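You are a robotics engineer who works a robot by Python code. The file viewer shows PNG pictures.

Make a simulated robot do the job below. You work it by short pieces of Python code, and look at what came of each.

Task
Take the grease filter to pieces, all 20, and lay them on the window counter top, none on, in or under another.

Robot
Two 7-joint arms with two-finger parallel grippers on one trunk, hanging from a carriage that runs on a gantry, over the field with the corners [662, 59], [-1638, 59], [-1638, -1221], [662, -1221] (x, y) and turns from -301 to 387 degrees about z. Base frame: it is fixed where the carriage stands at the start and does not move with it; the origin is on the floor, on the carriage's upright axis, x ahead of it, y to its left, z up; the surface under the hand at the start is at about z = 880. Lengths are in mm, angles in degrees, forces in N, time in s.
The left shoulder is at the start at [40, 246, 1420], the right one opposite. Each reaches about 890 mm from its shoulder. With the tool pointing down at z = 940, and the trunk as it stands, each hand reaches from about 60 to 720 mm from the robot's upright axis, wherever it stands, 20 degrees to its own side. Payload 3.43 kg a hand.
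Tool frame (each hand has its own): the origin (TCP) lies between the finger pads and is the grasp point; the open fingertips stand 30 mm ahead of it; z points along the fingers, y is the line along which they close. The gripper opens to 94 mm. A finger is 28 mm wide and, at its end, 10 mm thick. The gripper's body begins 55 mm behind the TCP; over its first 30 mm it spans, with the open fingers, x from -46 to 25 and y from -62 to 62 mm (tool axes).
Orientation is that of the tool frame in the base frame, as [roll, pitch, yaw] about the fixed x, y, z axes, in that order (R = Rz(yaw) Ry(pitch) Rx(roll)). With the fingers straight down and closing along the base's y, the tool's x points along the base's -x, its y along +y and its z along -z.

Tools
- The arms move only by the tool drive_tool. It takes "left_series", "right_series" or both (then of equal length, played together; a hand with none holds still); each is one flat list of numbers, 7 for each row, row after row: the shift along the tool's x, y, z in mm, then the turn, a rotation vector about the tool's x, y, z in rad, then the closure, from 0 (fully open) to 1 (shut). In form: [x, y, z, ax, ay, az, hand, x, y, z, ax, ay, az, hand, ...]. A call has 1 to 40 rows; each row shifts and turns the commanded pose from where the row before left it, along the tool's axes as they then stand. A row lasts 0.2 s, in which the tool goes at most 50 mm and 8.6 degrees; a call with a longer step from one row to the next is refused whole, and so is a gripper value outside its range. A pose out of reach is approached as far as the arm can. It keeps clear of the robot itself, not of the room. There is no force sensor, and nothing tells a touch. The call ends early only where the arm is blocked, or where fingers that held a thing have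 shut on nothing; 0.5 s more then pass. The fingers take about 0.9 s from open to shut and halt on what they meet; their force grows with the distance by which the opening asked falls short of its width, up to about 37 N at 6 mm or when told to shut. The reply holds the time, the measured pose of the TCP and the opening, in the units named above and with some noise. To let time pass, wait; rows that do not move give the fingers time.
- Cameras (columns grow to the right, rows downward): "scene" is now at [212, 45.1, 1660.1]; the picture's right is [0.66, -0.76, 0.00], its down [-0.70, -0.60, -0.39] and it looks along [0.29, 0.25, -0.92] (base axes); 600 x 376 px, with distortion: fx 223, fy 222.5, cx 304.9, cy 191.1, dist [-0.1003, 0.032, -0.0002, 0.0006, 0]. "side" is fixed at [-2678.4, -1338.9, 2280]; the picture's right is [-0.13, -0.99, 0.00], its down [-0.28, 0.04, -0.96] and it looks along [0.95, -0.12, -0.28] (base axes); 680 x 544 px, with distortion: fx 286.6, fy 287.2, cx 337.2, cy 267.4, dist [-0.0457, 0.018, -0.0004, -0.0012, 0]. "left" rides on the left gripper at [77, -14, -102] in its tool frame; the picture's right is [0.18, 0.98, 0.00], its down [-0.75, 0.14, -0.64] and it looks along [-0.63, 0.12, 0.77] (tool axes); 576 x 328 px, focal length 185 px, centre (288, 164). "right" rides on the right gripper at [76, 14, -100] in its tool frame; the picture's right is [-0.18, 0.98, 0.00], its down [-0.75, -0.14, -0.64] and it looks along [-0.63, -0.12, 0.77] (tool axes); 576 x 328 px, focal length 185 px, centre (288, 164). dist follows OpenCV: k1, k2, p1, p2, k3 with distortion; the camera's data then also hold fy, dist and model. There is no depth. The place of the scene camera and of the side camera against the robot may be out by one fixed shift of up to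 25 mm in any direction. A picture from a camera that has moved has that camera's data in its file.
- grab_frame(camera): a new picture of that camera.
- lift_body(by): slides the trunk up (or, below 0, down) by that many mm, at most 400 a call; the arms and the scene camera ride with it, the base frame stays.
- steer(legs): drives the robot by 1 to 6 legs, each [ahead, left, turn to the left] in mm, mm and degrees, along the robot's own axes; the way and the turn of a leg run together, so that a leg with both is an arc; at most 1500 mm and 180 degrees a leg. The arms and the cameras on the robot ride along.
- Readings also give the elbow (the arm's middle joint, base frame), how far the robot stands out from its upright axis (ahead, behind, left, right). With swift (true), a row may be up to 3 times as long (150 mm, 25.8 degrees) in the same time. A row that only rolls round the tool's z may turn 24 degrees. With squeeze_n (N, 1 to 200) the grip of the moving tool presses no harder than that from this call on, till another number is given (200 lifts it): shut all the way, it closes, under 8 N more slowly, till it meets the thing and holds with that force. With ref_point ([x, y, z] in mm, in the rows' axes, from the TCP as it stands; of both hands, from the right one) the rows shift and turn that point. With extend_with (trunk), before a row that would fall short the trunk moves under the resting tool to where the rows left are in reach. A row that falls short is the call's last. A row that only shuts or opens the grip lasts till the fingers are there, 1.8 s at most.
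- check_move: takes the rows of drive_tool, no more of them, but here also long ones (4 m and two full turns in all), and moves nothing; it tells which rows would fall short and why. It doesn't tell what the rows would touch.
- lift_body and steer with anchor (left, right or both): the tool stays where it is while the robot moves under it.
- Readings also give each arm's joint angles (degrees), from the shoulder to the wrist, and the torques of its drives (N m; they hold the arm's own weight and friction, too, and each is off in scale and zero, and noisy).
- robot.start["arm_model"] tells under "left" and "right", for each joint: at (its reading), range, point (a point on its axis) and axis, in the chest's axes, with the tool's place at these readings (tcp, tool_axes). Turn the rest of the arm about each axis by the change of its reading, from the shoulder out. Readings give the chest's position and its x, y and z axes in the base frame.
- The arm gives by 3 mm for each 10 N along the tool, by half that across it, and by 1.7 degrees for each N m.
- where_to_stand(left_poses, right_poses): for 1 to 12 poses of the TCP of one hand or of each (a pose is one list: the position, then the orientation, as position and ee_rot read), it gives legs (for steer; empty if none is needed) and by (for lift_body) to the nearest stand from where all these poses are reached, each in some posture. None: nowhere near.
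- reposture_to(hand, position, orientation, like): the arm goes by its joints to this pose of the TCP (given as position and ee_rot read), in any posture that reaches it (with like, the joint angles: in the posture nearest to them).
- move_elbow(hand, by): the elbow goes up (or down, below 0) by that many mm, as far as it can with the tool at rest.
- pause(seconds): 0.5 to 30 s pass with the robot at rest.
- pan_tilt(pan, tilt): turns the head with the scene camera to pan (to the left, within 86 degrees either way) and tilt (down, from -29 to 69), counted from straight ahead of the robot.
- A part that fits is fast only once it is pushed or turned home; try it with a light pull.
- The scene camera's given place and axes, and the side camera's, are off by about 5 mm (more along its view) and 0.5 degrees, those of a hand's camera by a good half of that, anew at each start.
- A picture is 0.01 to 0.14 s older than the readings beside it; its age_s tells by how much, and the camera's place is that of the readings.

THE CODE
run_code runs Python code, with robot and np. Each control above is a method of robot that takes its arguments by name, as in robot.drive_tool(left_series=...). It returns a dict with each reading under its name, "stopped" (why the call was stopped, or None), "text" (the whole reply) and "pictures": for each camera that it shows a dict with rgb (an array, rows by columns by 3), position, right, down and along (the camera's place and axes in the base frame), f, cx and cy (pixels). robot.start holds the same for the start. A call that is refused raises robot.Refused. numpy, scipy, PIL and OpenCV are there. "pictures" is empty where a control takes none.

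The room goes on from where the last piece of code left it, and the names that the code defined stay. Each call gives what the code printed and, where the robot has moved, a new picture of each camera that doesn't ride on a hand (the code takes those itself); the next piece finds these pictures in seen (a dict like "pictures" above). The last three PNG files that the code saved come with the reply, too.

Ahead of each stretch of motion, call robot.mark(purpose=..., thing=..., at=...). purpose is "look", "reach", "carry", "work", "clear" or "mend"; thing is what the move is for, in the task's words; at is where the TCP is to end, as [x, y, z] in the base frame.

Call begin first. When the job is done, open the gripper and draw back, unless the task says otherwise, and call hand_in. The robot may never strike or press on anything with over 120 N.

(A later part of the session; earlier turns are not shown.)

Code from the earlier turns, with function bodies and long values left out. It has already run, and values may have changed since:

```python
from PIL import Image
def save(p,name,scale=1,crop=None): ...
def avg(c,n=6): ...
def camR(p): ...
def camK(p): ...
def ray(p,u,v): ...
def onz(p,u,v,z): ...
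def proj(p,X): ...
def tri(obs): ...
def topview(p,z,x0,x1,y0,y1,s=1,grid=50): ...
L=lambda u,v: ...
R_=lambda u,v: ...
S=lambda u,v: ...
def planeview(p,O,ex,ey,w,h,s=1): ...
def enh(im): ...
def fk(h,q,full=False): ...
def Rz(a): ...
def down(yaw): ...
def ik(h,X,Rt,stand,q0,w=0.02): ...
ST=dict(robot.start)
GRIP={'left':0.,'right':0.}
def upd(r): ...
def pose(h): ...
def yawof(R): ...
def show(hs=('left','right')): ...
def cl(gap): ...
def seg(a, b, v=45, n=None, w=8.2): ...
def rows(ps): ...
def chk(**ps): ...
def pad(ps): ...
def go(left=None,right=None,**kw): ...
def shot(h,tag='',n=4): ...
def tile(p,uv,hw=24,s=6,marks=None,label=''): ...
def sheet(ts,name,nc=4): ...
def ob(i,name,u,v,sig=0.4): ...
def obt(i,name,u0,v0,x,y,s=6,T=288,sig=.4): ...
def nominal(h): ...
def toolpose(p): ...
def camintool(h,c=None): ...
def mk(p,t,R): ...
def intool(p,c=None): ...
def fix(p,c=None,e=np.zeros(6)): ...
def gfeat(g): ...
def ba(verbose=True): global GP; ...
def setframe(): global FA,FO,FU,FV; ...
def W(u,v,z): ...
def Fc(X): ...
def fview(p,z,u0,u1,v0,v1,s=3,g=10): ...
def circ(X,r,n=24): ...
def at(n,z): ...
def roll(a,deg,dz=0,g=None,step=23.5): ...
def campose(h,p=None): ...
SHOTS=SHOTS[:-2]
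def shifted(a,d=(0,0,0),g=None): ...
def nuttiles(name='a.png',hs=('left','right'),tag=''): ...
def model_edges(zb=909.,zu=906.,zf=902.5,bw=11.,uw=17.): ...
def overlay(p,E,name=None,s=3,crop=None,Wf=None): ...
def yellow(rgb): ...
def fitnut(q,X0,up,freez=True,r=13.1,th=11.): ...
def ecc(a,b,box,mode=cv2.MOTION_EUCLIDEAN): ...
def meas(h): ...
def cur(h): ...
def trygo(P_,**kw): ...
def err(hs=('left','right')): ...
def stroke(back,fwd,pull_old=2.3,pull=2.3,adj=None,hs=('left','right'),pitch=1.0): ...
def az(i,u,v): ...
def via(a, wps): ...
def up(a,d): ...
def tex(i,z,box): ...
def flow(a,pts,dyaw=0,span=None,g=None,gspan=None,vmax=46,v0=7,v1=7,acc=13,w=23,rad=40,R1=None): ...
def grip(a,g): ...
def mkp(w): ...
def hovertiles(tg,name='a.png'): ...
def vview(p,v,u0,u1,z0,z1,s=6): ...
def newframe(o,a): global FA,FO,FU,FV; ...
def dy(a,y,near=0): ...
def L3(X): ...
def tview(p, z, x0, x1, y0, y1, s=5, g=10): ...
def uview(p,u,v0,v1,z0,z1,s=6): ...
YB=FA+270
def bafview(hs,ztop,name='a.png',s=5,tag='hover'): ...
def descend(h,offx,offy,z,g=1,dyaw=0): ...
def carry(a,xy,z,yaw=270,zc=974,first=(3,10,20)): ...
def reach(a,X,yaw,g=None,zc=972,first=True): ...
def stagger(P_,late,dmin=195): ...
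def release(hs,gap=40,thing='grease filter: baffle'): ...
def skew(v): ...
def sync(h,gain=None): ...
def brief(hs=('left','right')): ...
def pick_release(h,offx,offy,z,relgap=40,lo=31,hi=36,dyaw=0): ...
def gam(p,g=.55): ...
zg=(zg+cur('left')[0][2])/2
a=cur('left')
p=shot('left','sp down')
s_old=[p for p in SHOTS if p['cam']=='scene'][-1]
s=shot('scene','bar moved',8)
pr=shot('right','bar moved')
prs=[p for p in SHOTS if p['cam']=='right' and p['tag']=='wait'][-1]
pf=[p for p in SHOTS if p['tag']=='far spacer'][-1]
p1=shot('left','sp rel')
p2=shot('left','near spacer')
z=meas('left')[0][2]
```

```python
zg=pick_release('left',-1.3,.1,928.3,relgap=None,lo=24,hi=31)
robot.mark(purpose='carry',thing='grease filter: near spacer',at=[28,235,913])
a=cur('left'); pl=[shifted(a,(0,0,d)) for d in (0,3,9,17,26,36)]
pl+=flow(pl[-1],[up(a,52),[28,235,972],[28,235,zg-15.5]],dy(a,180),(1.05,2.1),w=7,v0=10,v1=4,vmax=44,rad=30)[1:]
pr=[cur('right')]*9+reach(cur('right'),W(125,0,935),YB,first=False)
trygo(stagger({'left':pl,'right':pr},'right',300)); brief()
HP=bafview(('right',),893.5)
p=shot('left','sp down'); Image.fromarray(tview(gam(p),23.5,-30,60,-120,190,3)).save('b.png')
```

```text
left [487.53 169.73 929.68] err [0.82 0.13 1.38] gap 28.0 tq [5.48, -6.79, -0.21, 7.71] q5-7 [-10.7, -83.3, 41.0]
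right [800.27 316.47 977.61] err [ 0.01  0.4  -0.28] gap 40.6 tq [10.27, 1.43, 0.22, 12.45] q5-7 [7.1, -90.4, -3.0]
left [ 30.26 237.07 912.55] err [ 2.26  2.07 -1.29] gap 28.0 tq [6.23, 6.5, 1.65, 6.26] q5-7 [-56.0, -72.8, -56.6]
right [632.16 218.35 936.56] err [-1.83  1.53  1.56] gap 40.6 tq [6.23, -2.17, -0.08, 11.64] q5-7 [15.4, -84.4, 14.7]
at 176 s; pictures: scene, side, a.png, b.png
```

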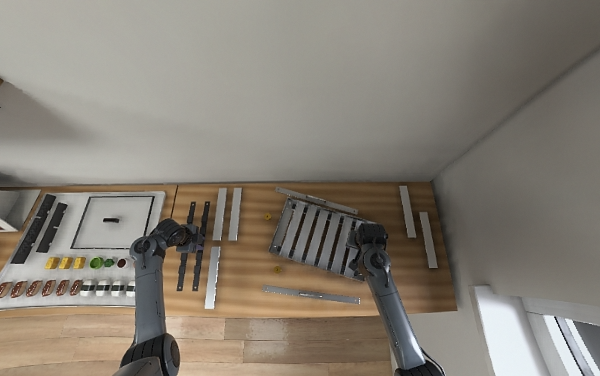

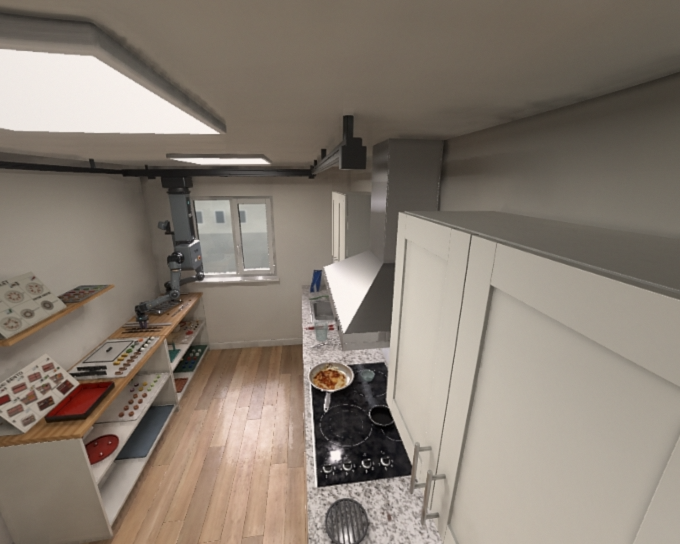

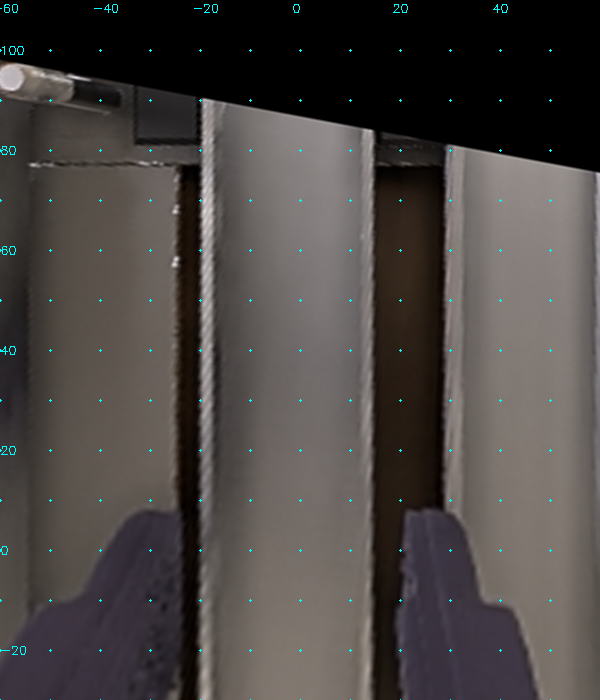

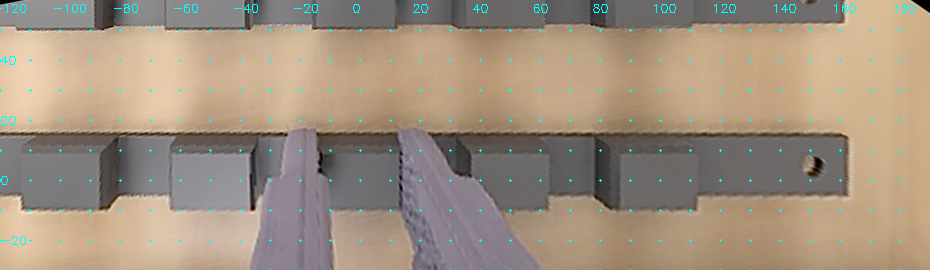

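```python
robot.mark(purpose='reach',thing='grease filter: first lower baffle',at=L3(W(125,0,915)))
zg=pick_release('right',1,-2.5,915)
robot.mark(purpose='carry',thing='grease filter: first lower baffle',at=[868,112,912])
trygo(stagger({'right':carry(cur('right'),(868,112),zg-3,zc=970),'left':reach(cur('left'),W(-125,0,936),YB)},'left')); brief()
HP=bafview(('left',),893.5)
p=shot('right','placed'); Image.fromarray(tview(p,21.5,-30,100,-60,60,3)).save('b.png')
```

```text
left [ 30.05 237.56 912.49] err [ 0.26  0.87 -0.31] gap 40.3 tq [5.41, 6.18, 1.35, 6.11] q5-7 [-56.0, -72.7, -56.6]
right [634.04 215.66 913.7 ] err [-1.01 -0.29 -1.3 ] gap 33.5 tq [5.49, -2.52, -0.61, 11.09] q5-7 [18.5, -80.7, 10.9]
left [395.87 290.15 932.85] err [-0.19 -3.42 -3.15] gap 40.3 tq [11.36, -6.03, 0.2, 9.71] q5-7 [-12.0, -83.1, 21.0]
right [868.67 110.74 910.15] err [ 0.67 -1.26 -0.93] gap 33.5 tq [3.27, 2.18, 1.08, 10.64] q5-7 [-28.7, -77.9, -11.9]
at 182 s; pictures: scene, side, a.png, b.png
```

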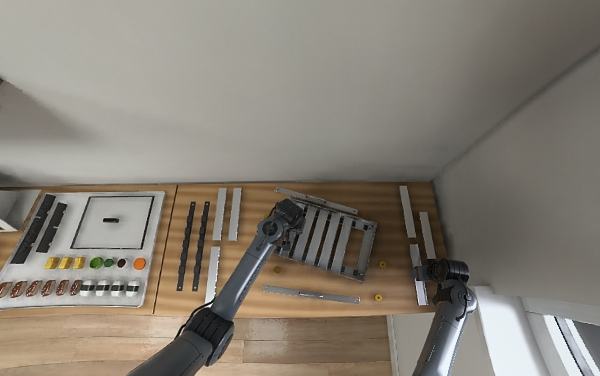

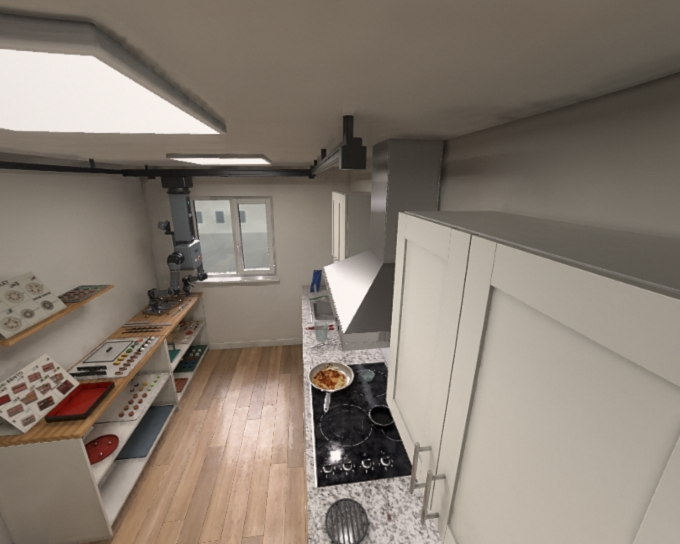

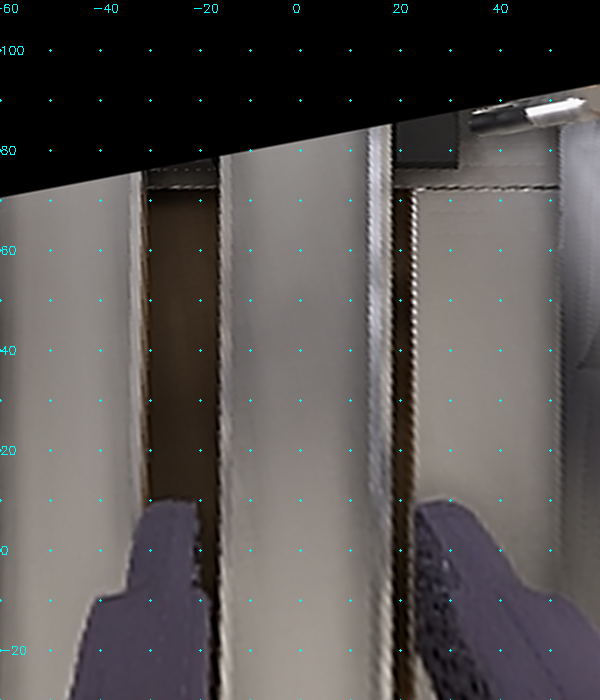

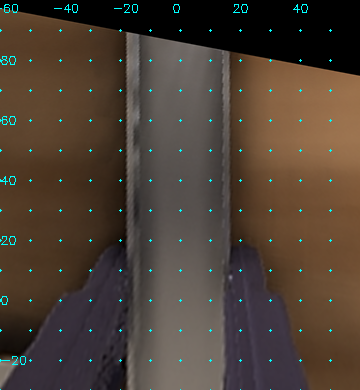

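```python
robot.mark(purpose='reach',thing='grease filter: second lower baffle',at=L3(W(-125,0,915)))
zg=pick_release('left',-3,1,915)
robot.mark(purpose='carry',thing='grease filter: second lower baffle',at=[160,112,912])
trygo(stagger({'left':carry(cur('left'),(160,112),zg-3,zc=970),'right':reach(cur('right'),W(75,0,936),YB)},'right')); brief()
HP=bafview(('right',),893.5)
```

```text
left [395.96 294.37 914.93] err [ 0.06  0.23 -0.07] gap 33.4 tq [11.43, -6.26, 0.32, 9.64] q5-7 [-11.5, -80.0, 20.8]
right [868.85 110.82 910.13] err [ 0.47 -0.4  -0.39] gap 40.4 tq [2.85, 1.68, 1.48, 10.43] q5-7 [-28.7, -77.9, -11.9]
left [159.02 111.5  911.88] err [-0.98 -0.5  -0.07] gap 33.3 tq [-0.59, 0.73, 0.06, 8.53] q5-7 [-17.4, -75.1, 8.1]
right [587.19 232.91 935.4 ] err [ 0.78  0.73 -0.6 ] gap 40.4 tq [7.13, -2.16, 0.38, 11.53] q5-7 [-9.2, -84.7, 44.2]
at 187 s; pictures: scene, side, a.png
```

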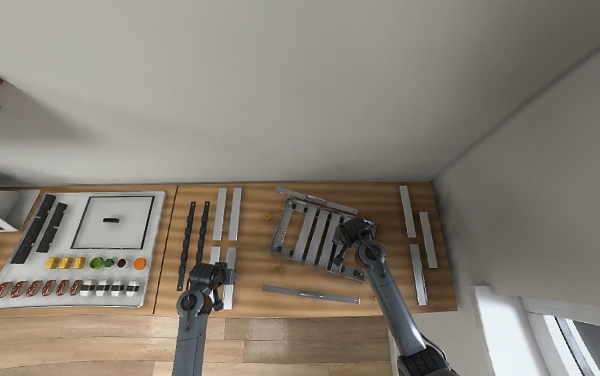

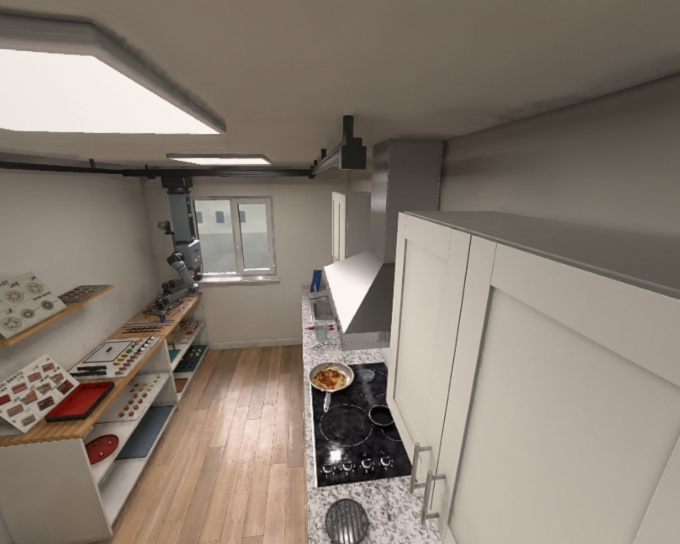

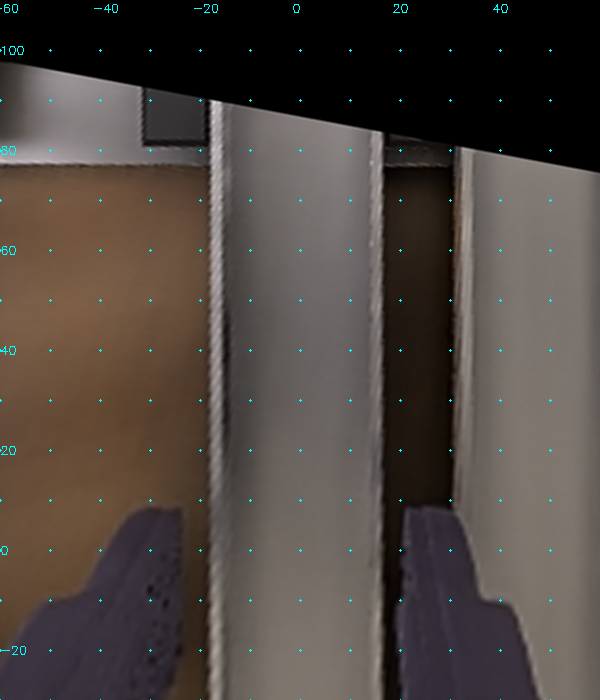

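```python
robot.mark(purpose='reach',thing='grease filter: third lower baffle',at=L3(W(75,0,915)))
zg=pick_release('right',1,-.8,915)
robot.mark(purpose='carry',thing='grease filter: third lower baffle',at=[804,360,912])
trygo(stagger({'right':carry(cur('right'),(804,360),zg-3,zc=970),'left':reach(cur('left'),W(-75,0,936),YB)},'left')); brief()
HP=bafview(('left',),893.5)
```

```text
left [159.74 110.82 910.52] err [ 0.38 -0.86 -1.37] gap 40.7 tq [-0.45, 1.41, 0.39, 9.42] q5-7 [-17.3, -74.9, 8.1]
right [586.09 230.81 914.66] err [-1.29 -0.66 -0.34] gap 33.5 tq [7.08, -2.34, 0.54, 12.19] q5-7 [-8.6, -81.4, 44.5]
left [442.32 281.26 937.24] err [-1.32  3.04  1.24] gap 40.7 tq [11.11, -7.27, 0.22, 9.83] q5-7 [-10.0, -83.3, 25.0]
right [806.67 358.87 913.44] err [ 2.67 -1.13  1.7 ] gap 33.5 tq [12.23, 2.49, 1.64, 12.41] q5-7 [-24.6, -76.2, 10.7]
at 192 s; pictures: scene, side, a.png
```

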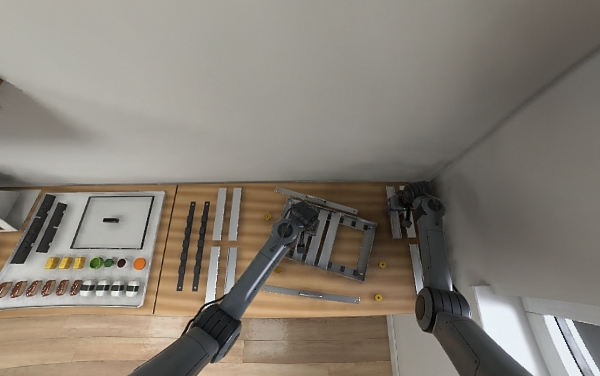

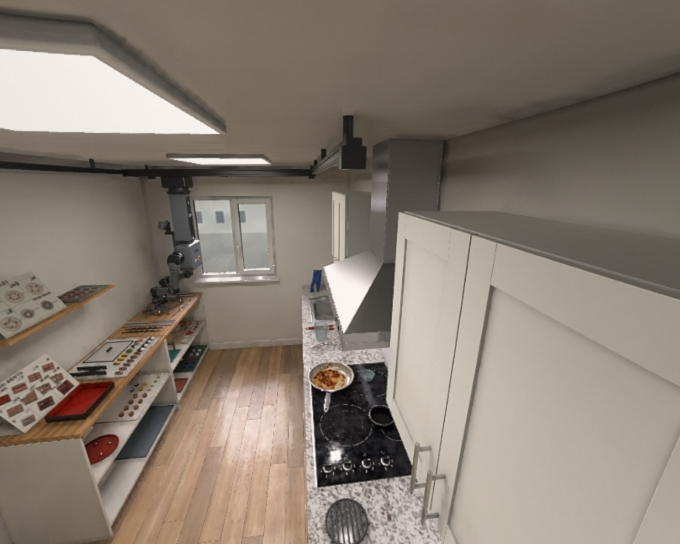

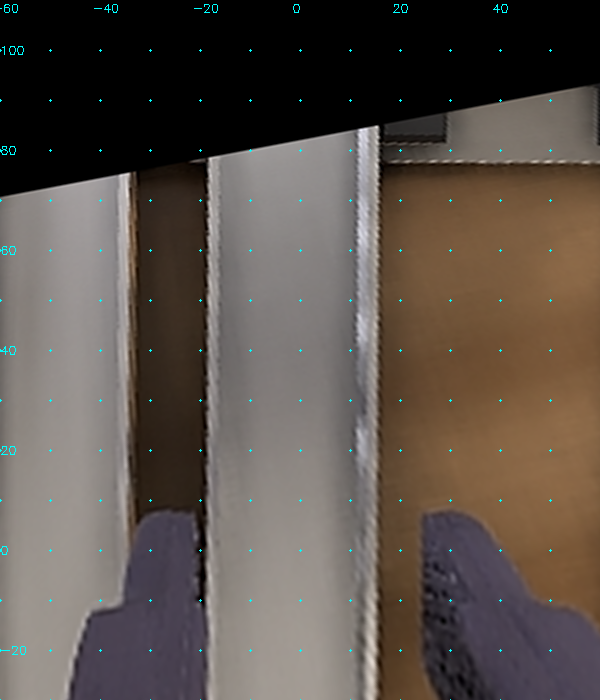

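```python
def pick_release(h,offx,offy,z,relgap=40,lo=31,hi=36,dyaw=0,settle=0):
    o=[k for k in GRIP if k!=h][0]
    for k in GRIP: sync(k)
    p=descend(h,offx,offy,z,dyaw=dyaw); P_={h:p}
    if relgap:
        c=shifted(cur(o),(0,0,-settle)); P_[o]=[cur(o)]+[c]*(len(p)-2)+[shifted(c,g=cl(relgap))]
    trygo(P_); brief()
    zg=meas(h)[0][2]; assert lo<ST[h+'_finger_gap']<hi and zg<z+3
    sync(h); return (zg+cur(h)[0][2])/2
robot.mark(purpose='reach',thing='grease filter: fourth lower baffle',at=L3(W(-75,0,915)))
zg=pick_release('left',2,-1.6,915,settle=1.8)
robot.mark(purpose='carry',thing='grease filter: fourth lower baffle',at=[224,360,912])
trygo(stagger({'left':carry(cur('left'),(224,360),zg-3,zc=970),'right':reach(cur('right'),W(25,0,936),YB)},'right')); brief()
HP=bafview(('right',),893.5)
```

```text
left [443.33 278.09 913.07] err [-0.27  0.09 -1.93] gap 33.2 tq [11.43, -9.15, -0.17, 9.72] q5-7 [-9.1, -79.4, 25.3]
right [804.65 357.94 910.54] err [-1.02 -1.3  -0.42] gap 40.3 tq [12.54, 2.38, 1.34, 11.17] q5-7 [-24.3, -75.7, 10.7]
left [224.99 359.02 911.33] err [ 0.99 -0.98  0.75] gap 33.2 tq [13.47, -1.04, 0.04, 9.87] q5-7 [-11.1, -78.4, 14.0]
right [537.03 250.07 936.  ] err [-1.79  2.55 -0.  ] gap 40.3 tq [7.66, -3.64, 0.3, 12.3] q5-7 [-6.0, -84.9, 47.2]
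at 197 s; pictures: scene, side, a.png
```

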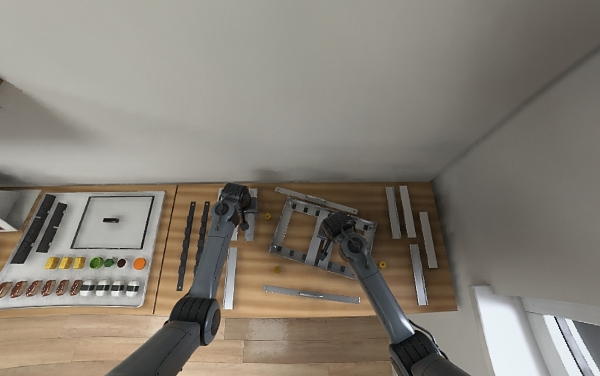

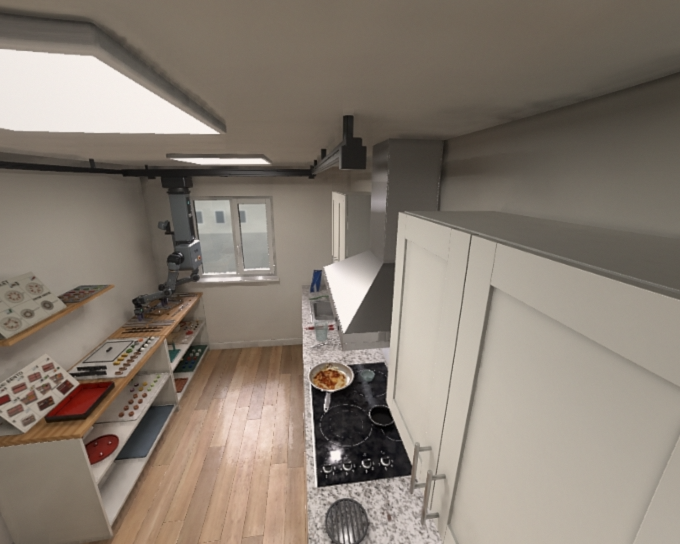

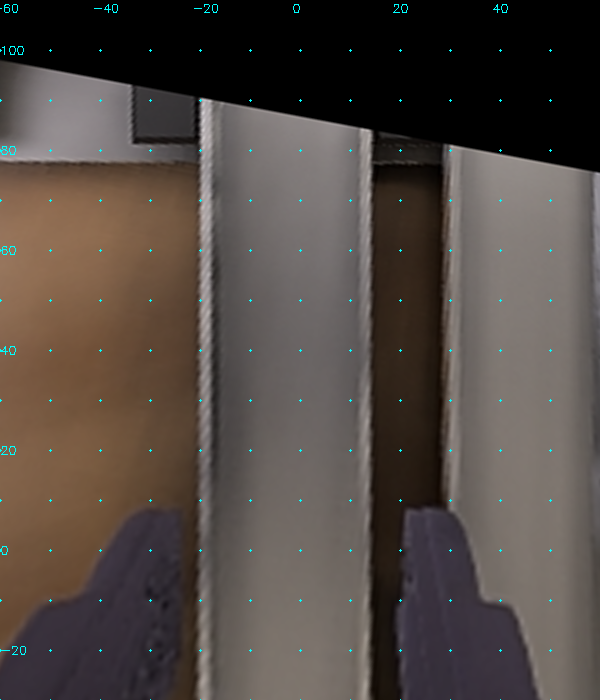

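```python
robot.mark(purpose='reach',thing='grease filter: fifth lower baffle',at=L3(W(25,0,915)))
zg=pick_release('right',1.5,-2.9,915,settle=.8)
robot.mark(purpose='carry',thing='grease filter: fifth lower baffle',at=[805,112,912])
trygo(stagger({'right':carry(cur('right'),(805,112),zg-3,zc=970),'left':reach(cur('left'),W(-25,0,936),YB)},'left')); brief()
HP=bafview(('left',),893.5)
```

```text
left [224.75 359.25 911.53] err [ 0.17 -0.2   1.34] gap 40.3 tq [13.26, -0.88, 0.5, 9.58] q5-7 [-11.0, -78.3, 14.0]
right [539.67 244.53 913.93] err [-0.27 -2.37 -1.07] gap 33.0 tq [7.65, -3.02, 1.32, 11.89] q5-7 [-5.5, -81.1, 47.3]
left [492.64 262.3  937.15] err [ 1.41 -0.56  1.15] gap 40.3 tq [11.11, -9.63, 0.32, 9.69] q5-7 [-5.3, -82.5, 27.9]
right [805.87 111.34 911.74] err [ 0.87 -0.66  0.51] gap 33.0 tq [2.21, 1.55, 1.2, 11.94] q5-7 [-29.0, -76.4, 1.5]
at 202 s; pictures: scene, side, a.png
```

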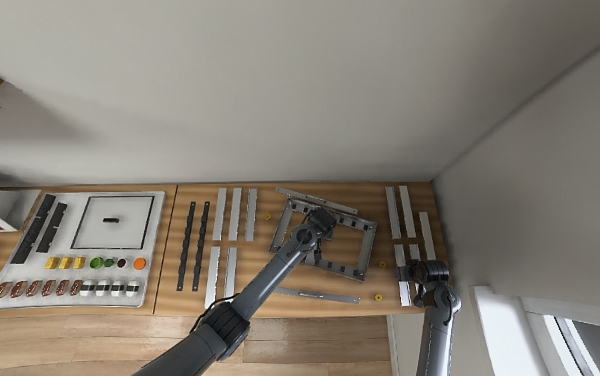

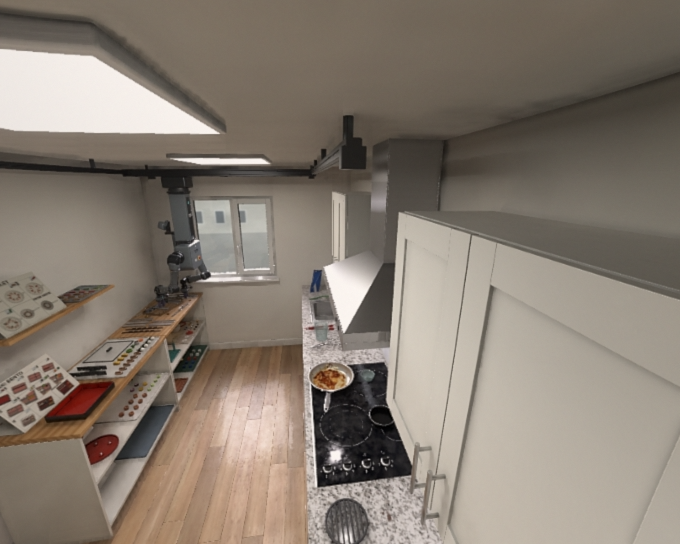

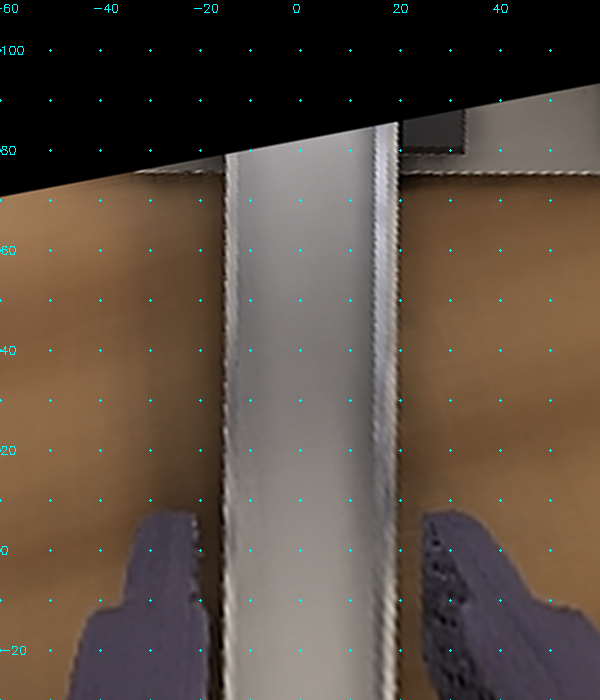

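```python
robot.mark(purpose='reach',thing='grease filter: sixth lower baffle',at=L3(W(-25,0,915)))
zg=pick_release('left',0,2.1,915,settle=.8)
robot.mark(purpose='carry',thing='grease filter: sixth lower baffle',at=[224,112,912])
b=cur('right')
trygo({'left':carry(cur('left'),(224,112),zg-3,zc=970),'right':flow(b,[[*b[0][:2],1010]],vmax=25)}); brief()
HP=bafview(('left',),890.5,s=3)
```

```text
left [490.8  261.41 914.59] err [ 0.64 -1.75 -0.41] gap 33.4 tq [10.7, -8.98, 0.14, 9.31] q5-7 [-5.0, -78.6, 27.8]
right [805.82 110.96 911.19] err [ 0.29 -0.55  0.43] gap 40.2 tq [2.53, 0.78, 1.67, 11.57] q5-7 [-29.0, -75.9, 1.3]
left [224.74 114.1  910.71] err [ 0.74  2.1  -0.99] gap 33.4 tq [-0.69, 0.45, 0.25, 6.39] q5-7 [-10.8, -75.1, 20.2]
right [ 803.77  110.57 1009.69] err [-1.76 -0.95 -0.31] gap 40.2 tq [5.56, 8.04, 8.05, 7.17] q5-7 [-65.0, -39.2, 111.5]
at 209 s; pictures: scene, side, a.png
```

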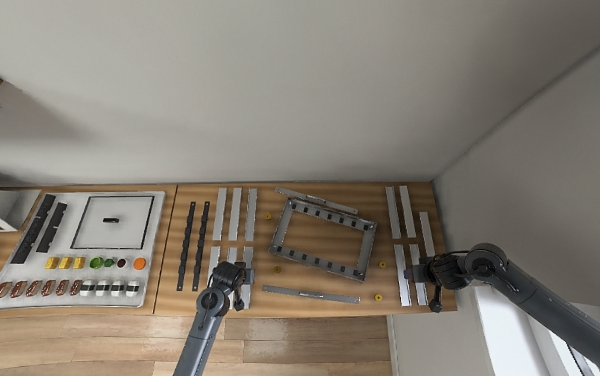

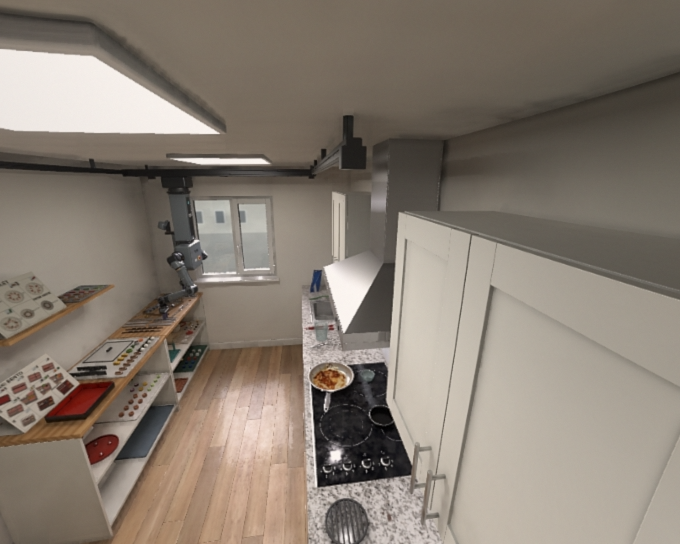

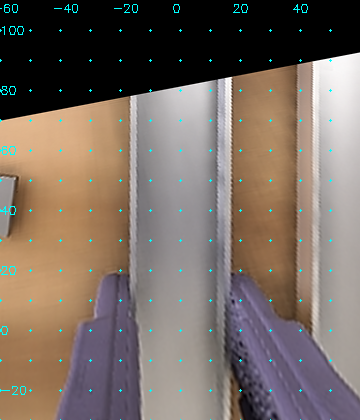

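```python
show(); print(ST['stands out'],'rightmost x',ST['robot x, y, heading'][0]+ST['stands out'][3])
a=cur('left')
chk(left=flow(a,[[*a[0][:2],990],[230,130,1000]],vmax=25))
```

```text
left [225.3 114.2 911. ] yaw 269.9 z [-0.002, 0.003, -1.0] gap 33.4 q [-29.6, 7.0, -6.5, 105.7, -10.8, -75.1, 20.2] tq [-0.69, 0.45, 0.25, 6.39, 0.07, 0.17, 0.0] el [158.7, -221.1, 1221.7]
right [ 803.   111.5 1008.5] yaw 270.0 z [0.0, 0.002, -1.0] gap 40.2 q [-9.9, 65.2, -28.5, 117.1, -65.0, -39.2, 111.5] tq [5.56, 8.04, 8.05, 7.17, -0.09, -0.04, 0.04] el [992.9, -92.5, 1373.4]
t 209.4 stand [442.9, -119.8, 89.5] chest [443.3, -125.3, 1530.2]
[315.0, 167.0, 342.0, 630.0] rightmost x 1072.9
every row is in reach
at 209 s; pictures: scene, side
```

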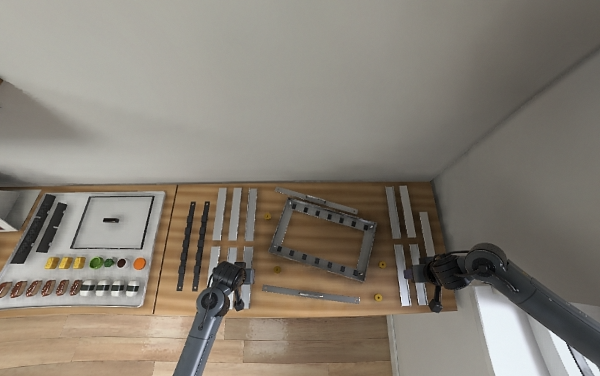

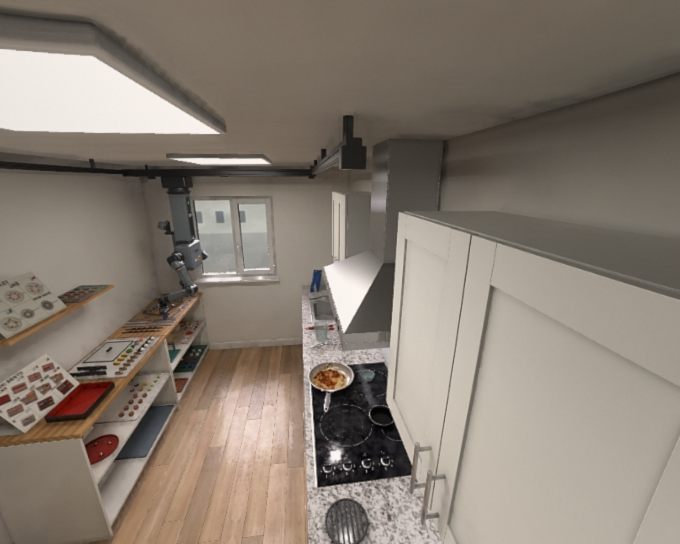

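```python
release(('left',),40,'grease filter: sixth lower baffle')
a=cur('left'); b=cur('right')
robot.mark(purpose='clear',thing='grease filter: all pieces',at=[224,135,985])
pl=flow(a,[up(a,40),[224,135,985]],g=0.,gspan=(.8,2),vmax=22,rad=15)
trygo({'left':pl,'right':seg(b,b,n=1)+seg(b,shifted(b,g=0.),n=len(pl)-1)})
robot.mark(purpose='clear',thing='grease filter: all pieces',at=[104,15,985])
upd(robot.steer(legs=[[-120,120,0]])); show(); print(ST['stands out'],ST['stopped'])
s=shot('scene','final',8)
Image.fromarray(topview(gam(fix(s),.8),884,-200,1050,-60,520,1.15,0)).save('a.png')
pr=shot('right','final'); pl=shot('left','final')
save(gam(pr,.8),'b.png',2);save(pl,'c.png',2)
```

```text
left [100.4  13.7 983.3] yaw 270.2 z [-0.0, 0.002, -1.0] gap 94.1 q [-29.5, 1.6, -1.5, 117.2, -13.9, -87.4, 16.6] tq [0.58, -0.46, 0.03, 9.68, 0.02, -0.02, -0.06] el [67.1, -343.8, 1216.8]
right [ 681.5   -7.8 1009.5] yaw 270.4 z [0.0, 0.0, -1.0] gap 94.1 q [-9.8, 65.2, -28.5, 117.1, -65.1, -39.1, 111.6] tq [5.62, 8.11, 8.23, 7.2, -0.21, 0.03, 0.1] el [871.2, -210.4, 1372.8]
t 213.5 stand [321.5, -248.3, 89.7] chest [324.1, -245.9, 1530.7]
[315.0, 163.0, 307.0, 630.0] None
at 213 s; pictures: scene, side, a.png, b.png, c.png
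```

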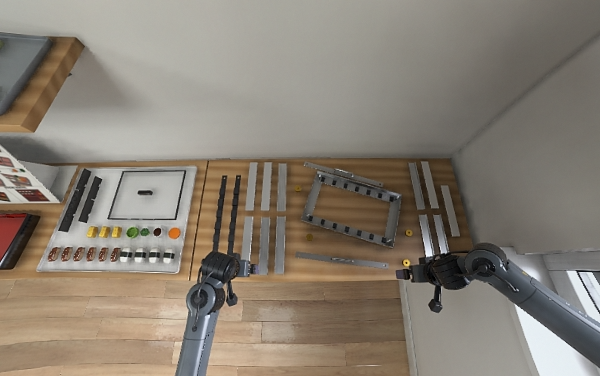

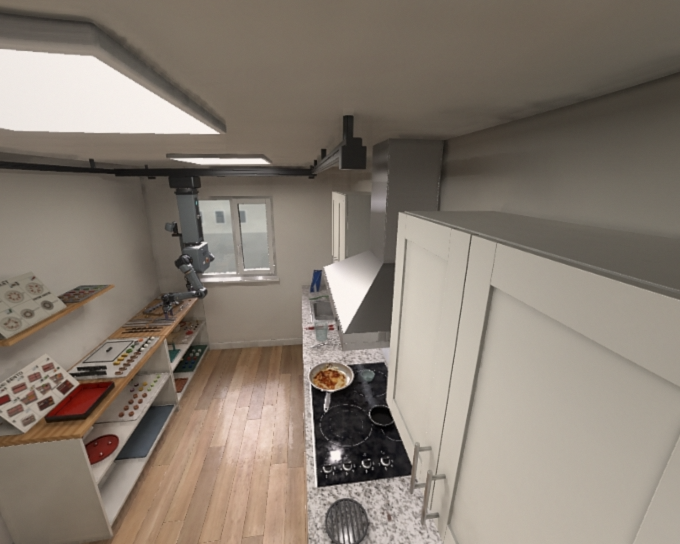

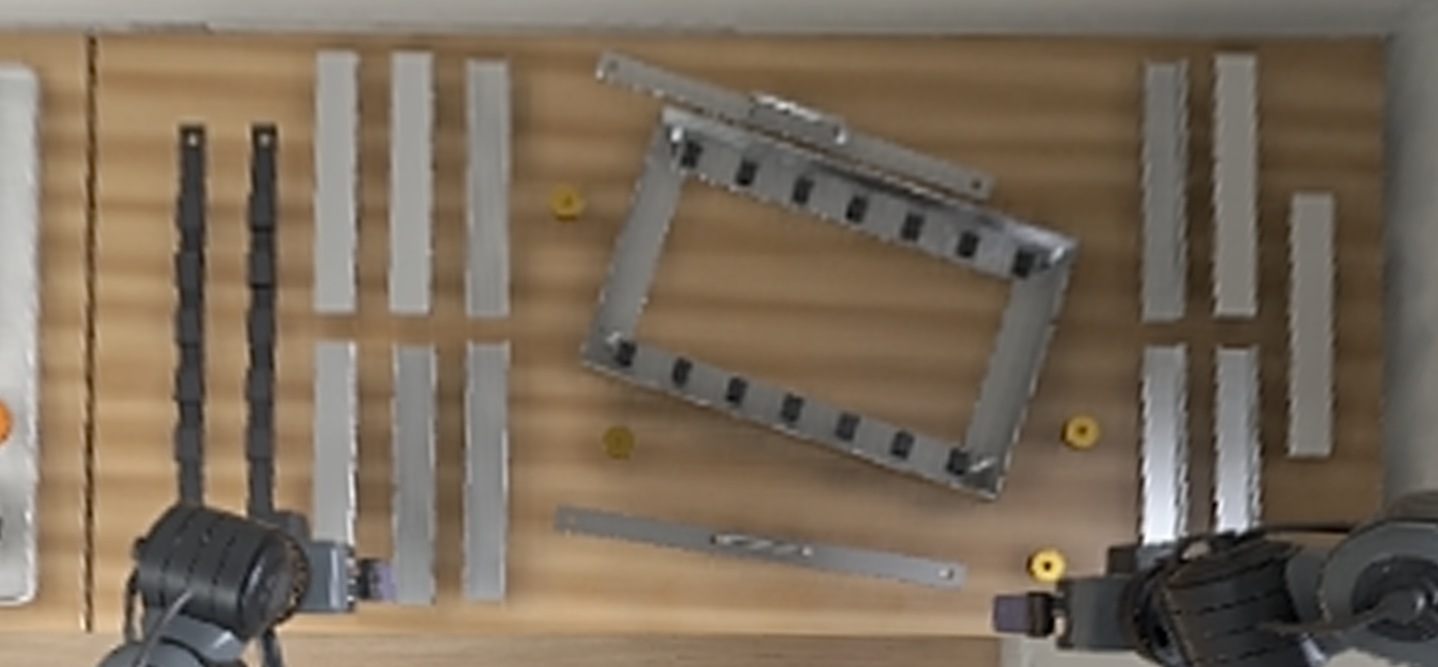

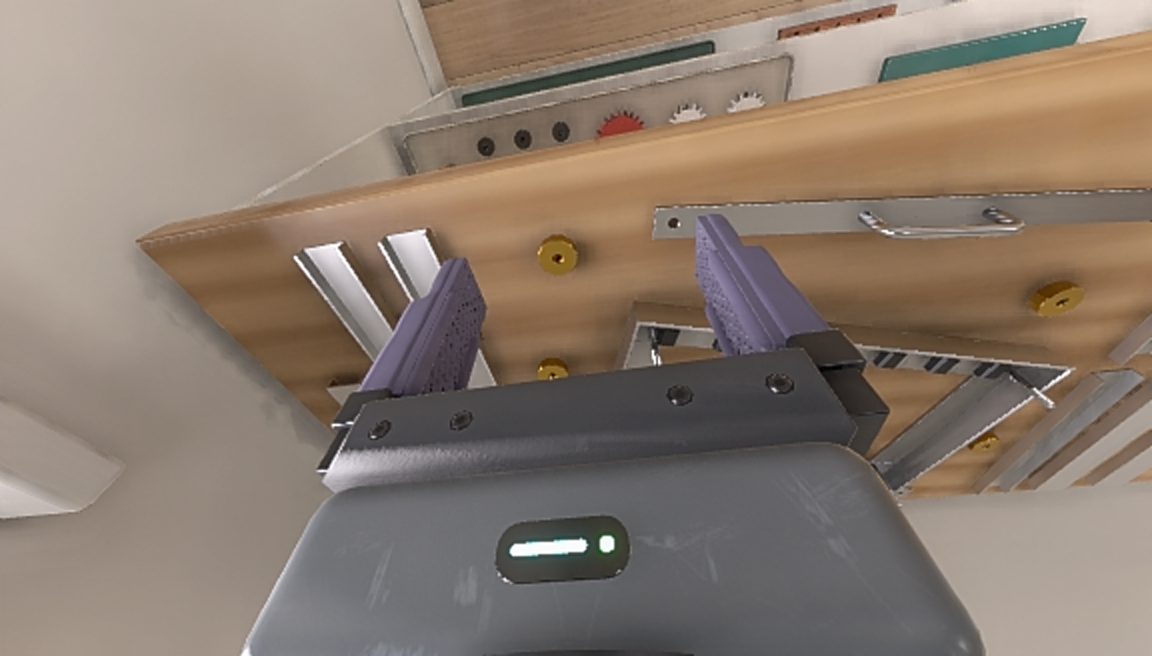

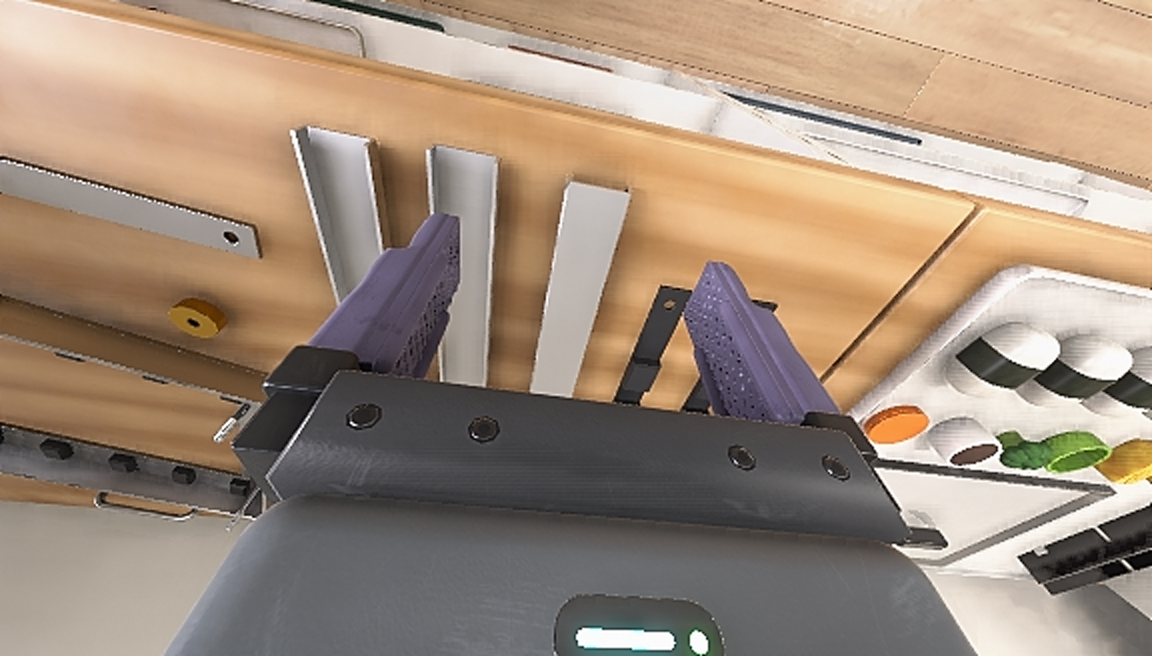

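Request:
hand_in()

```text
Handed in.
```

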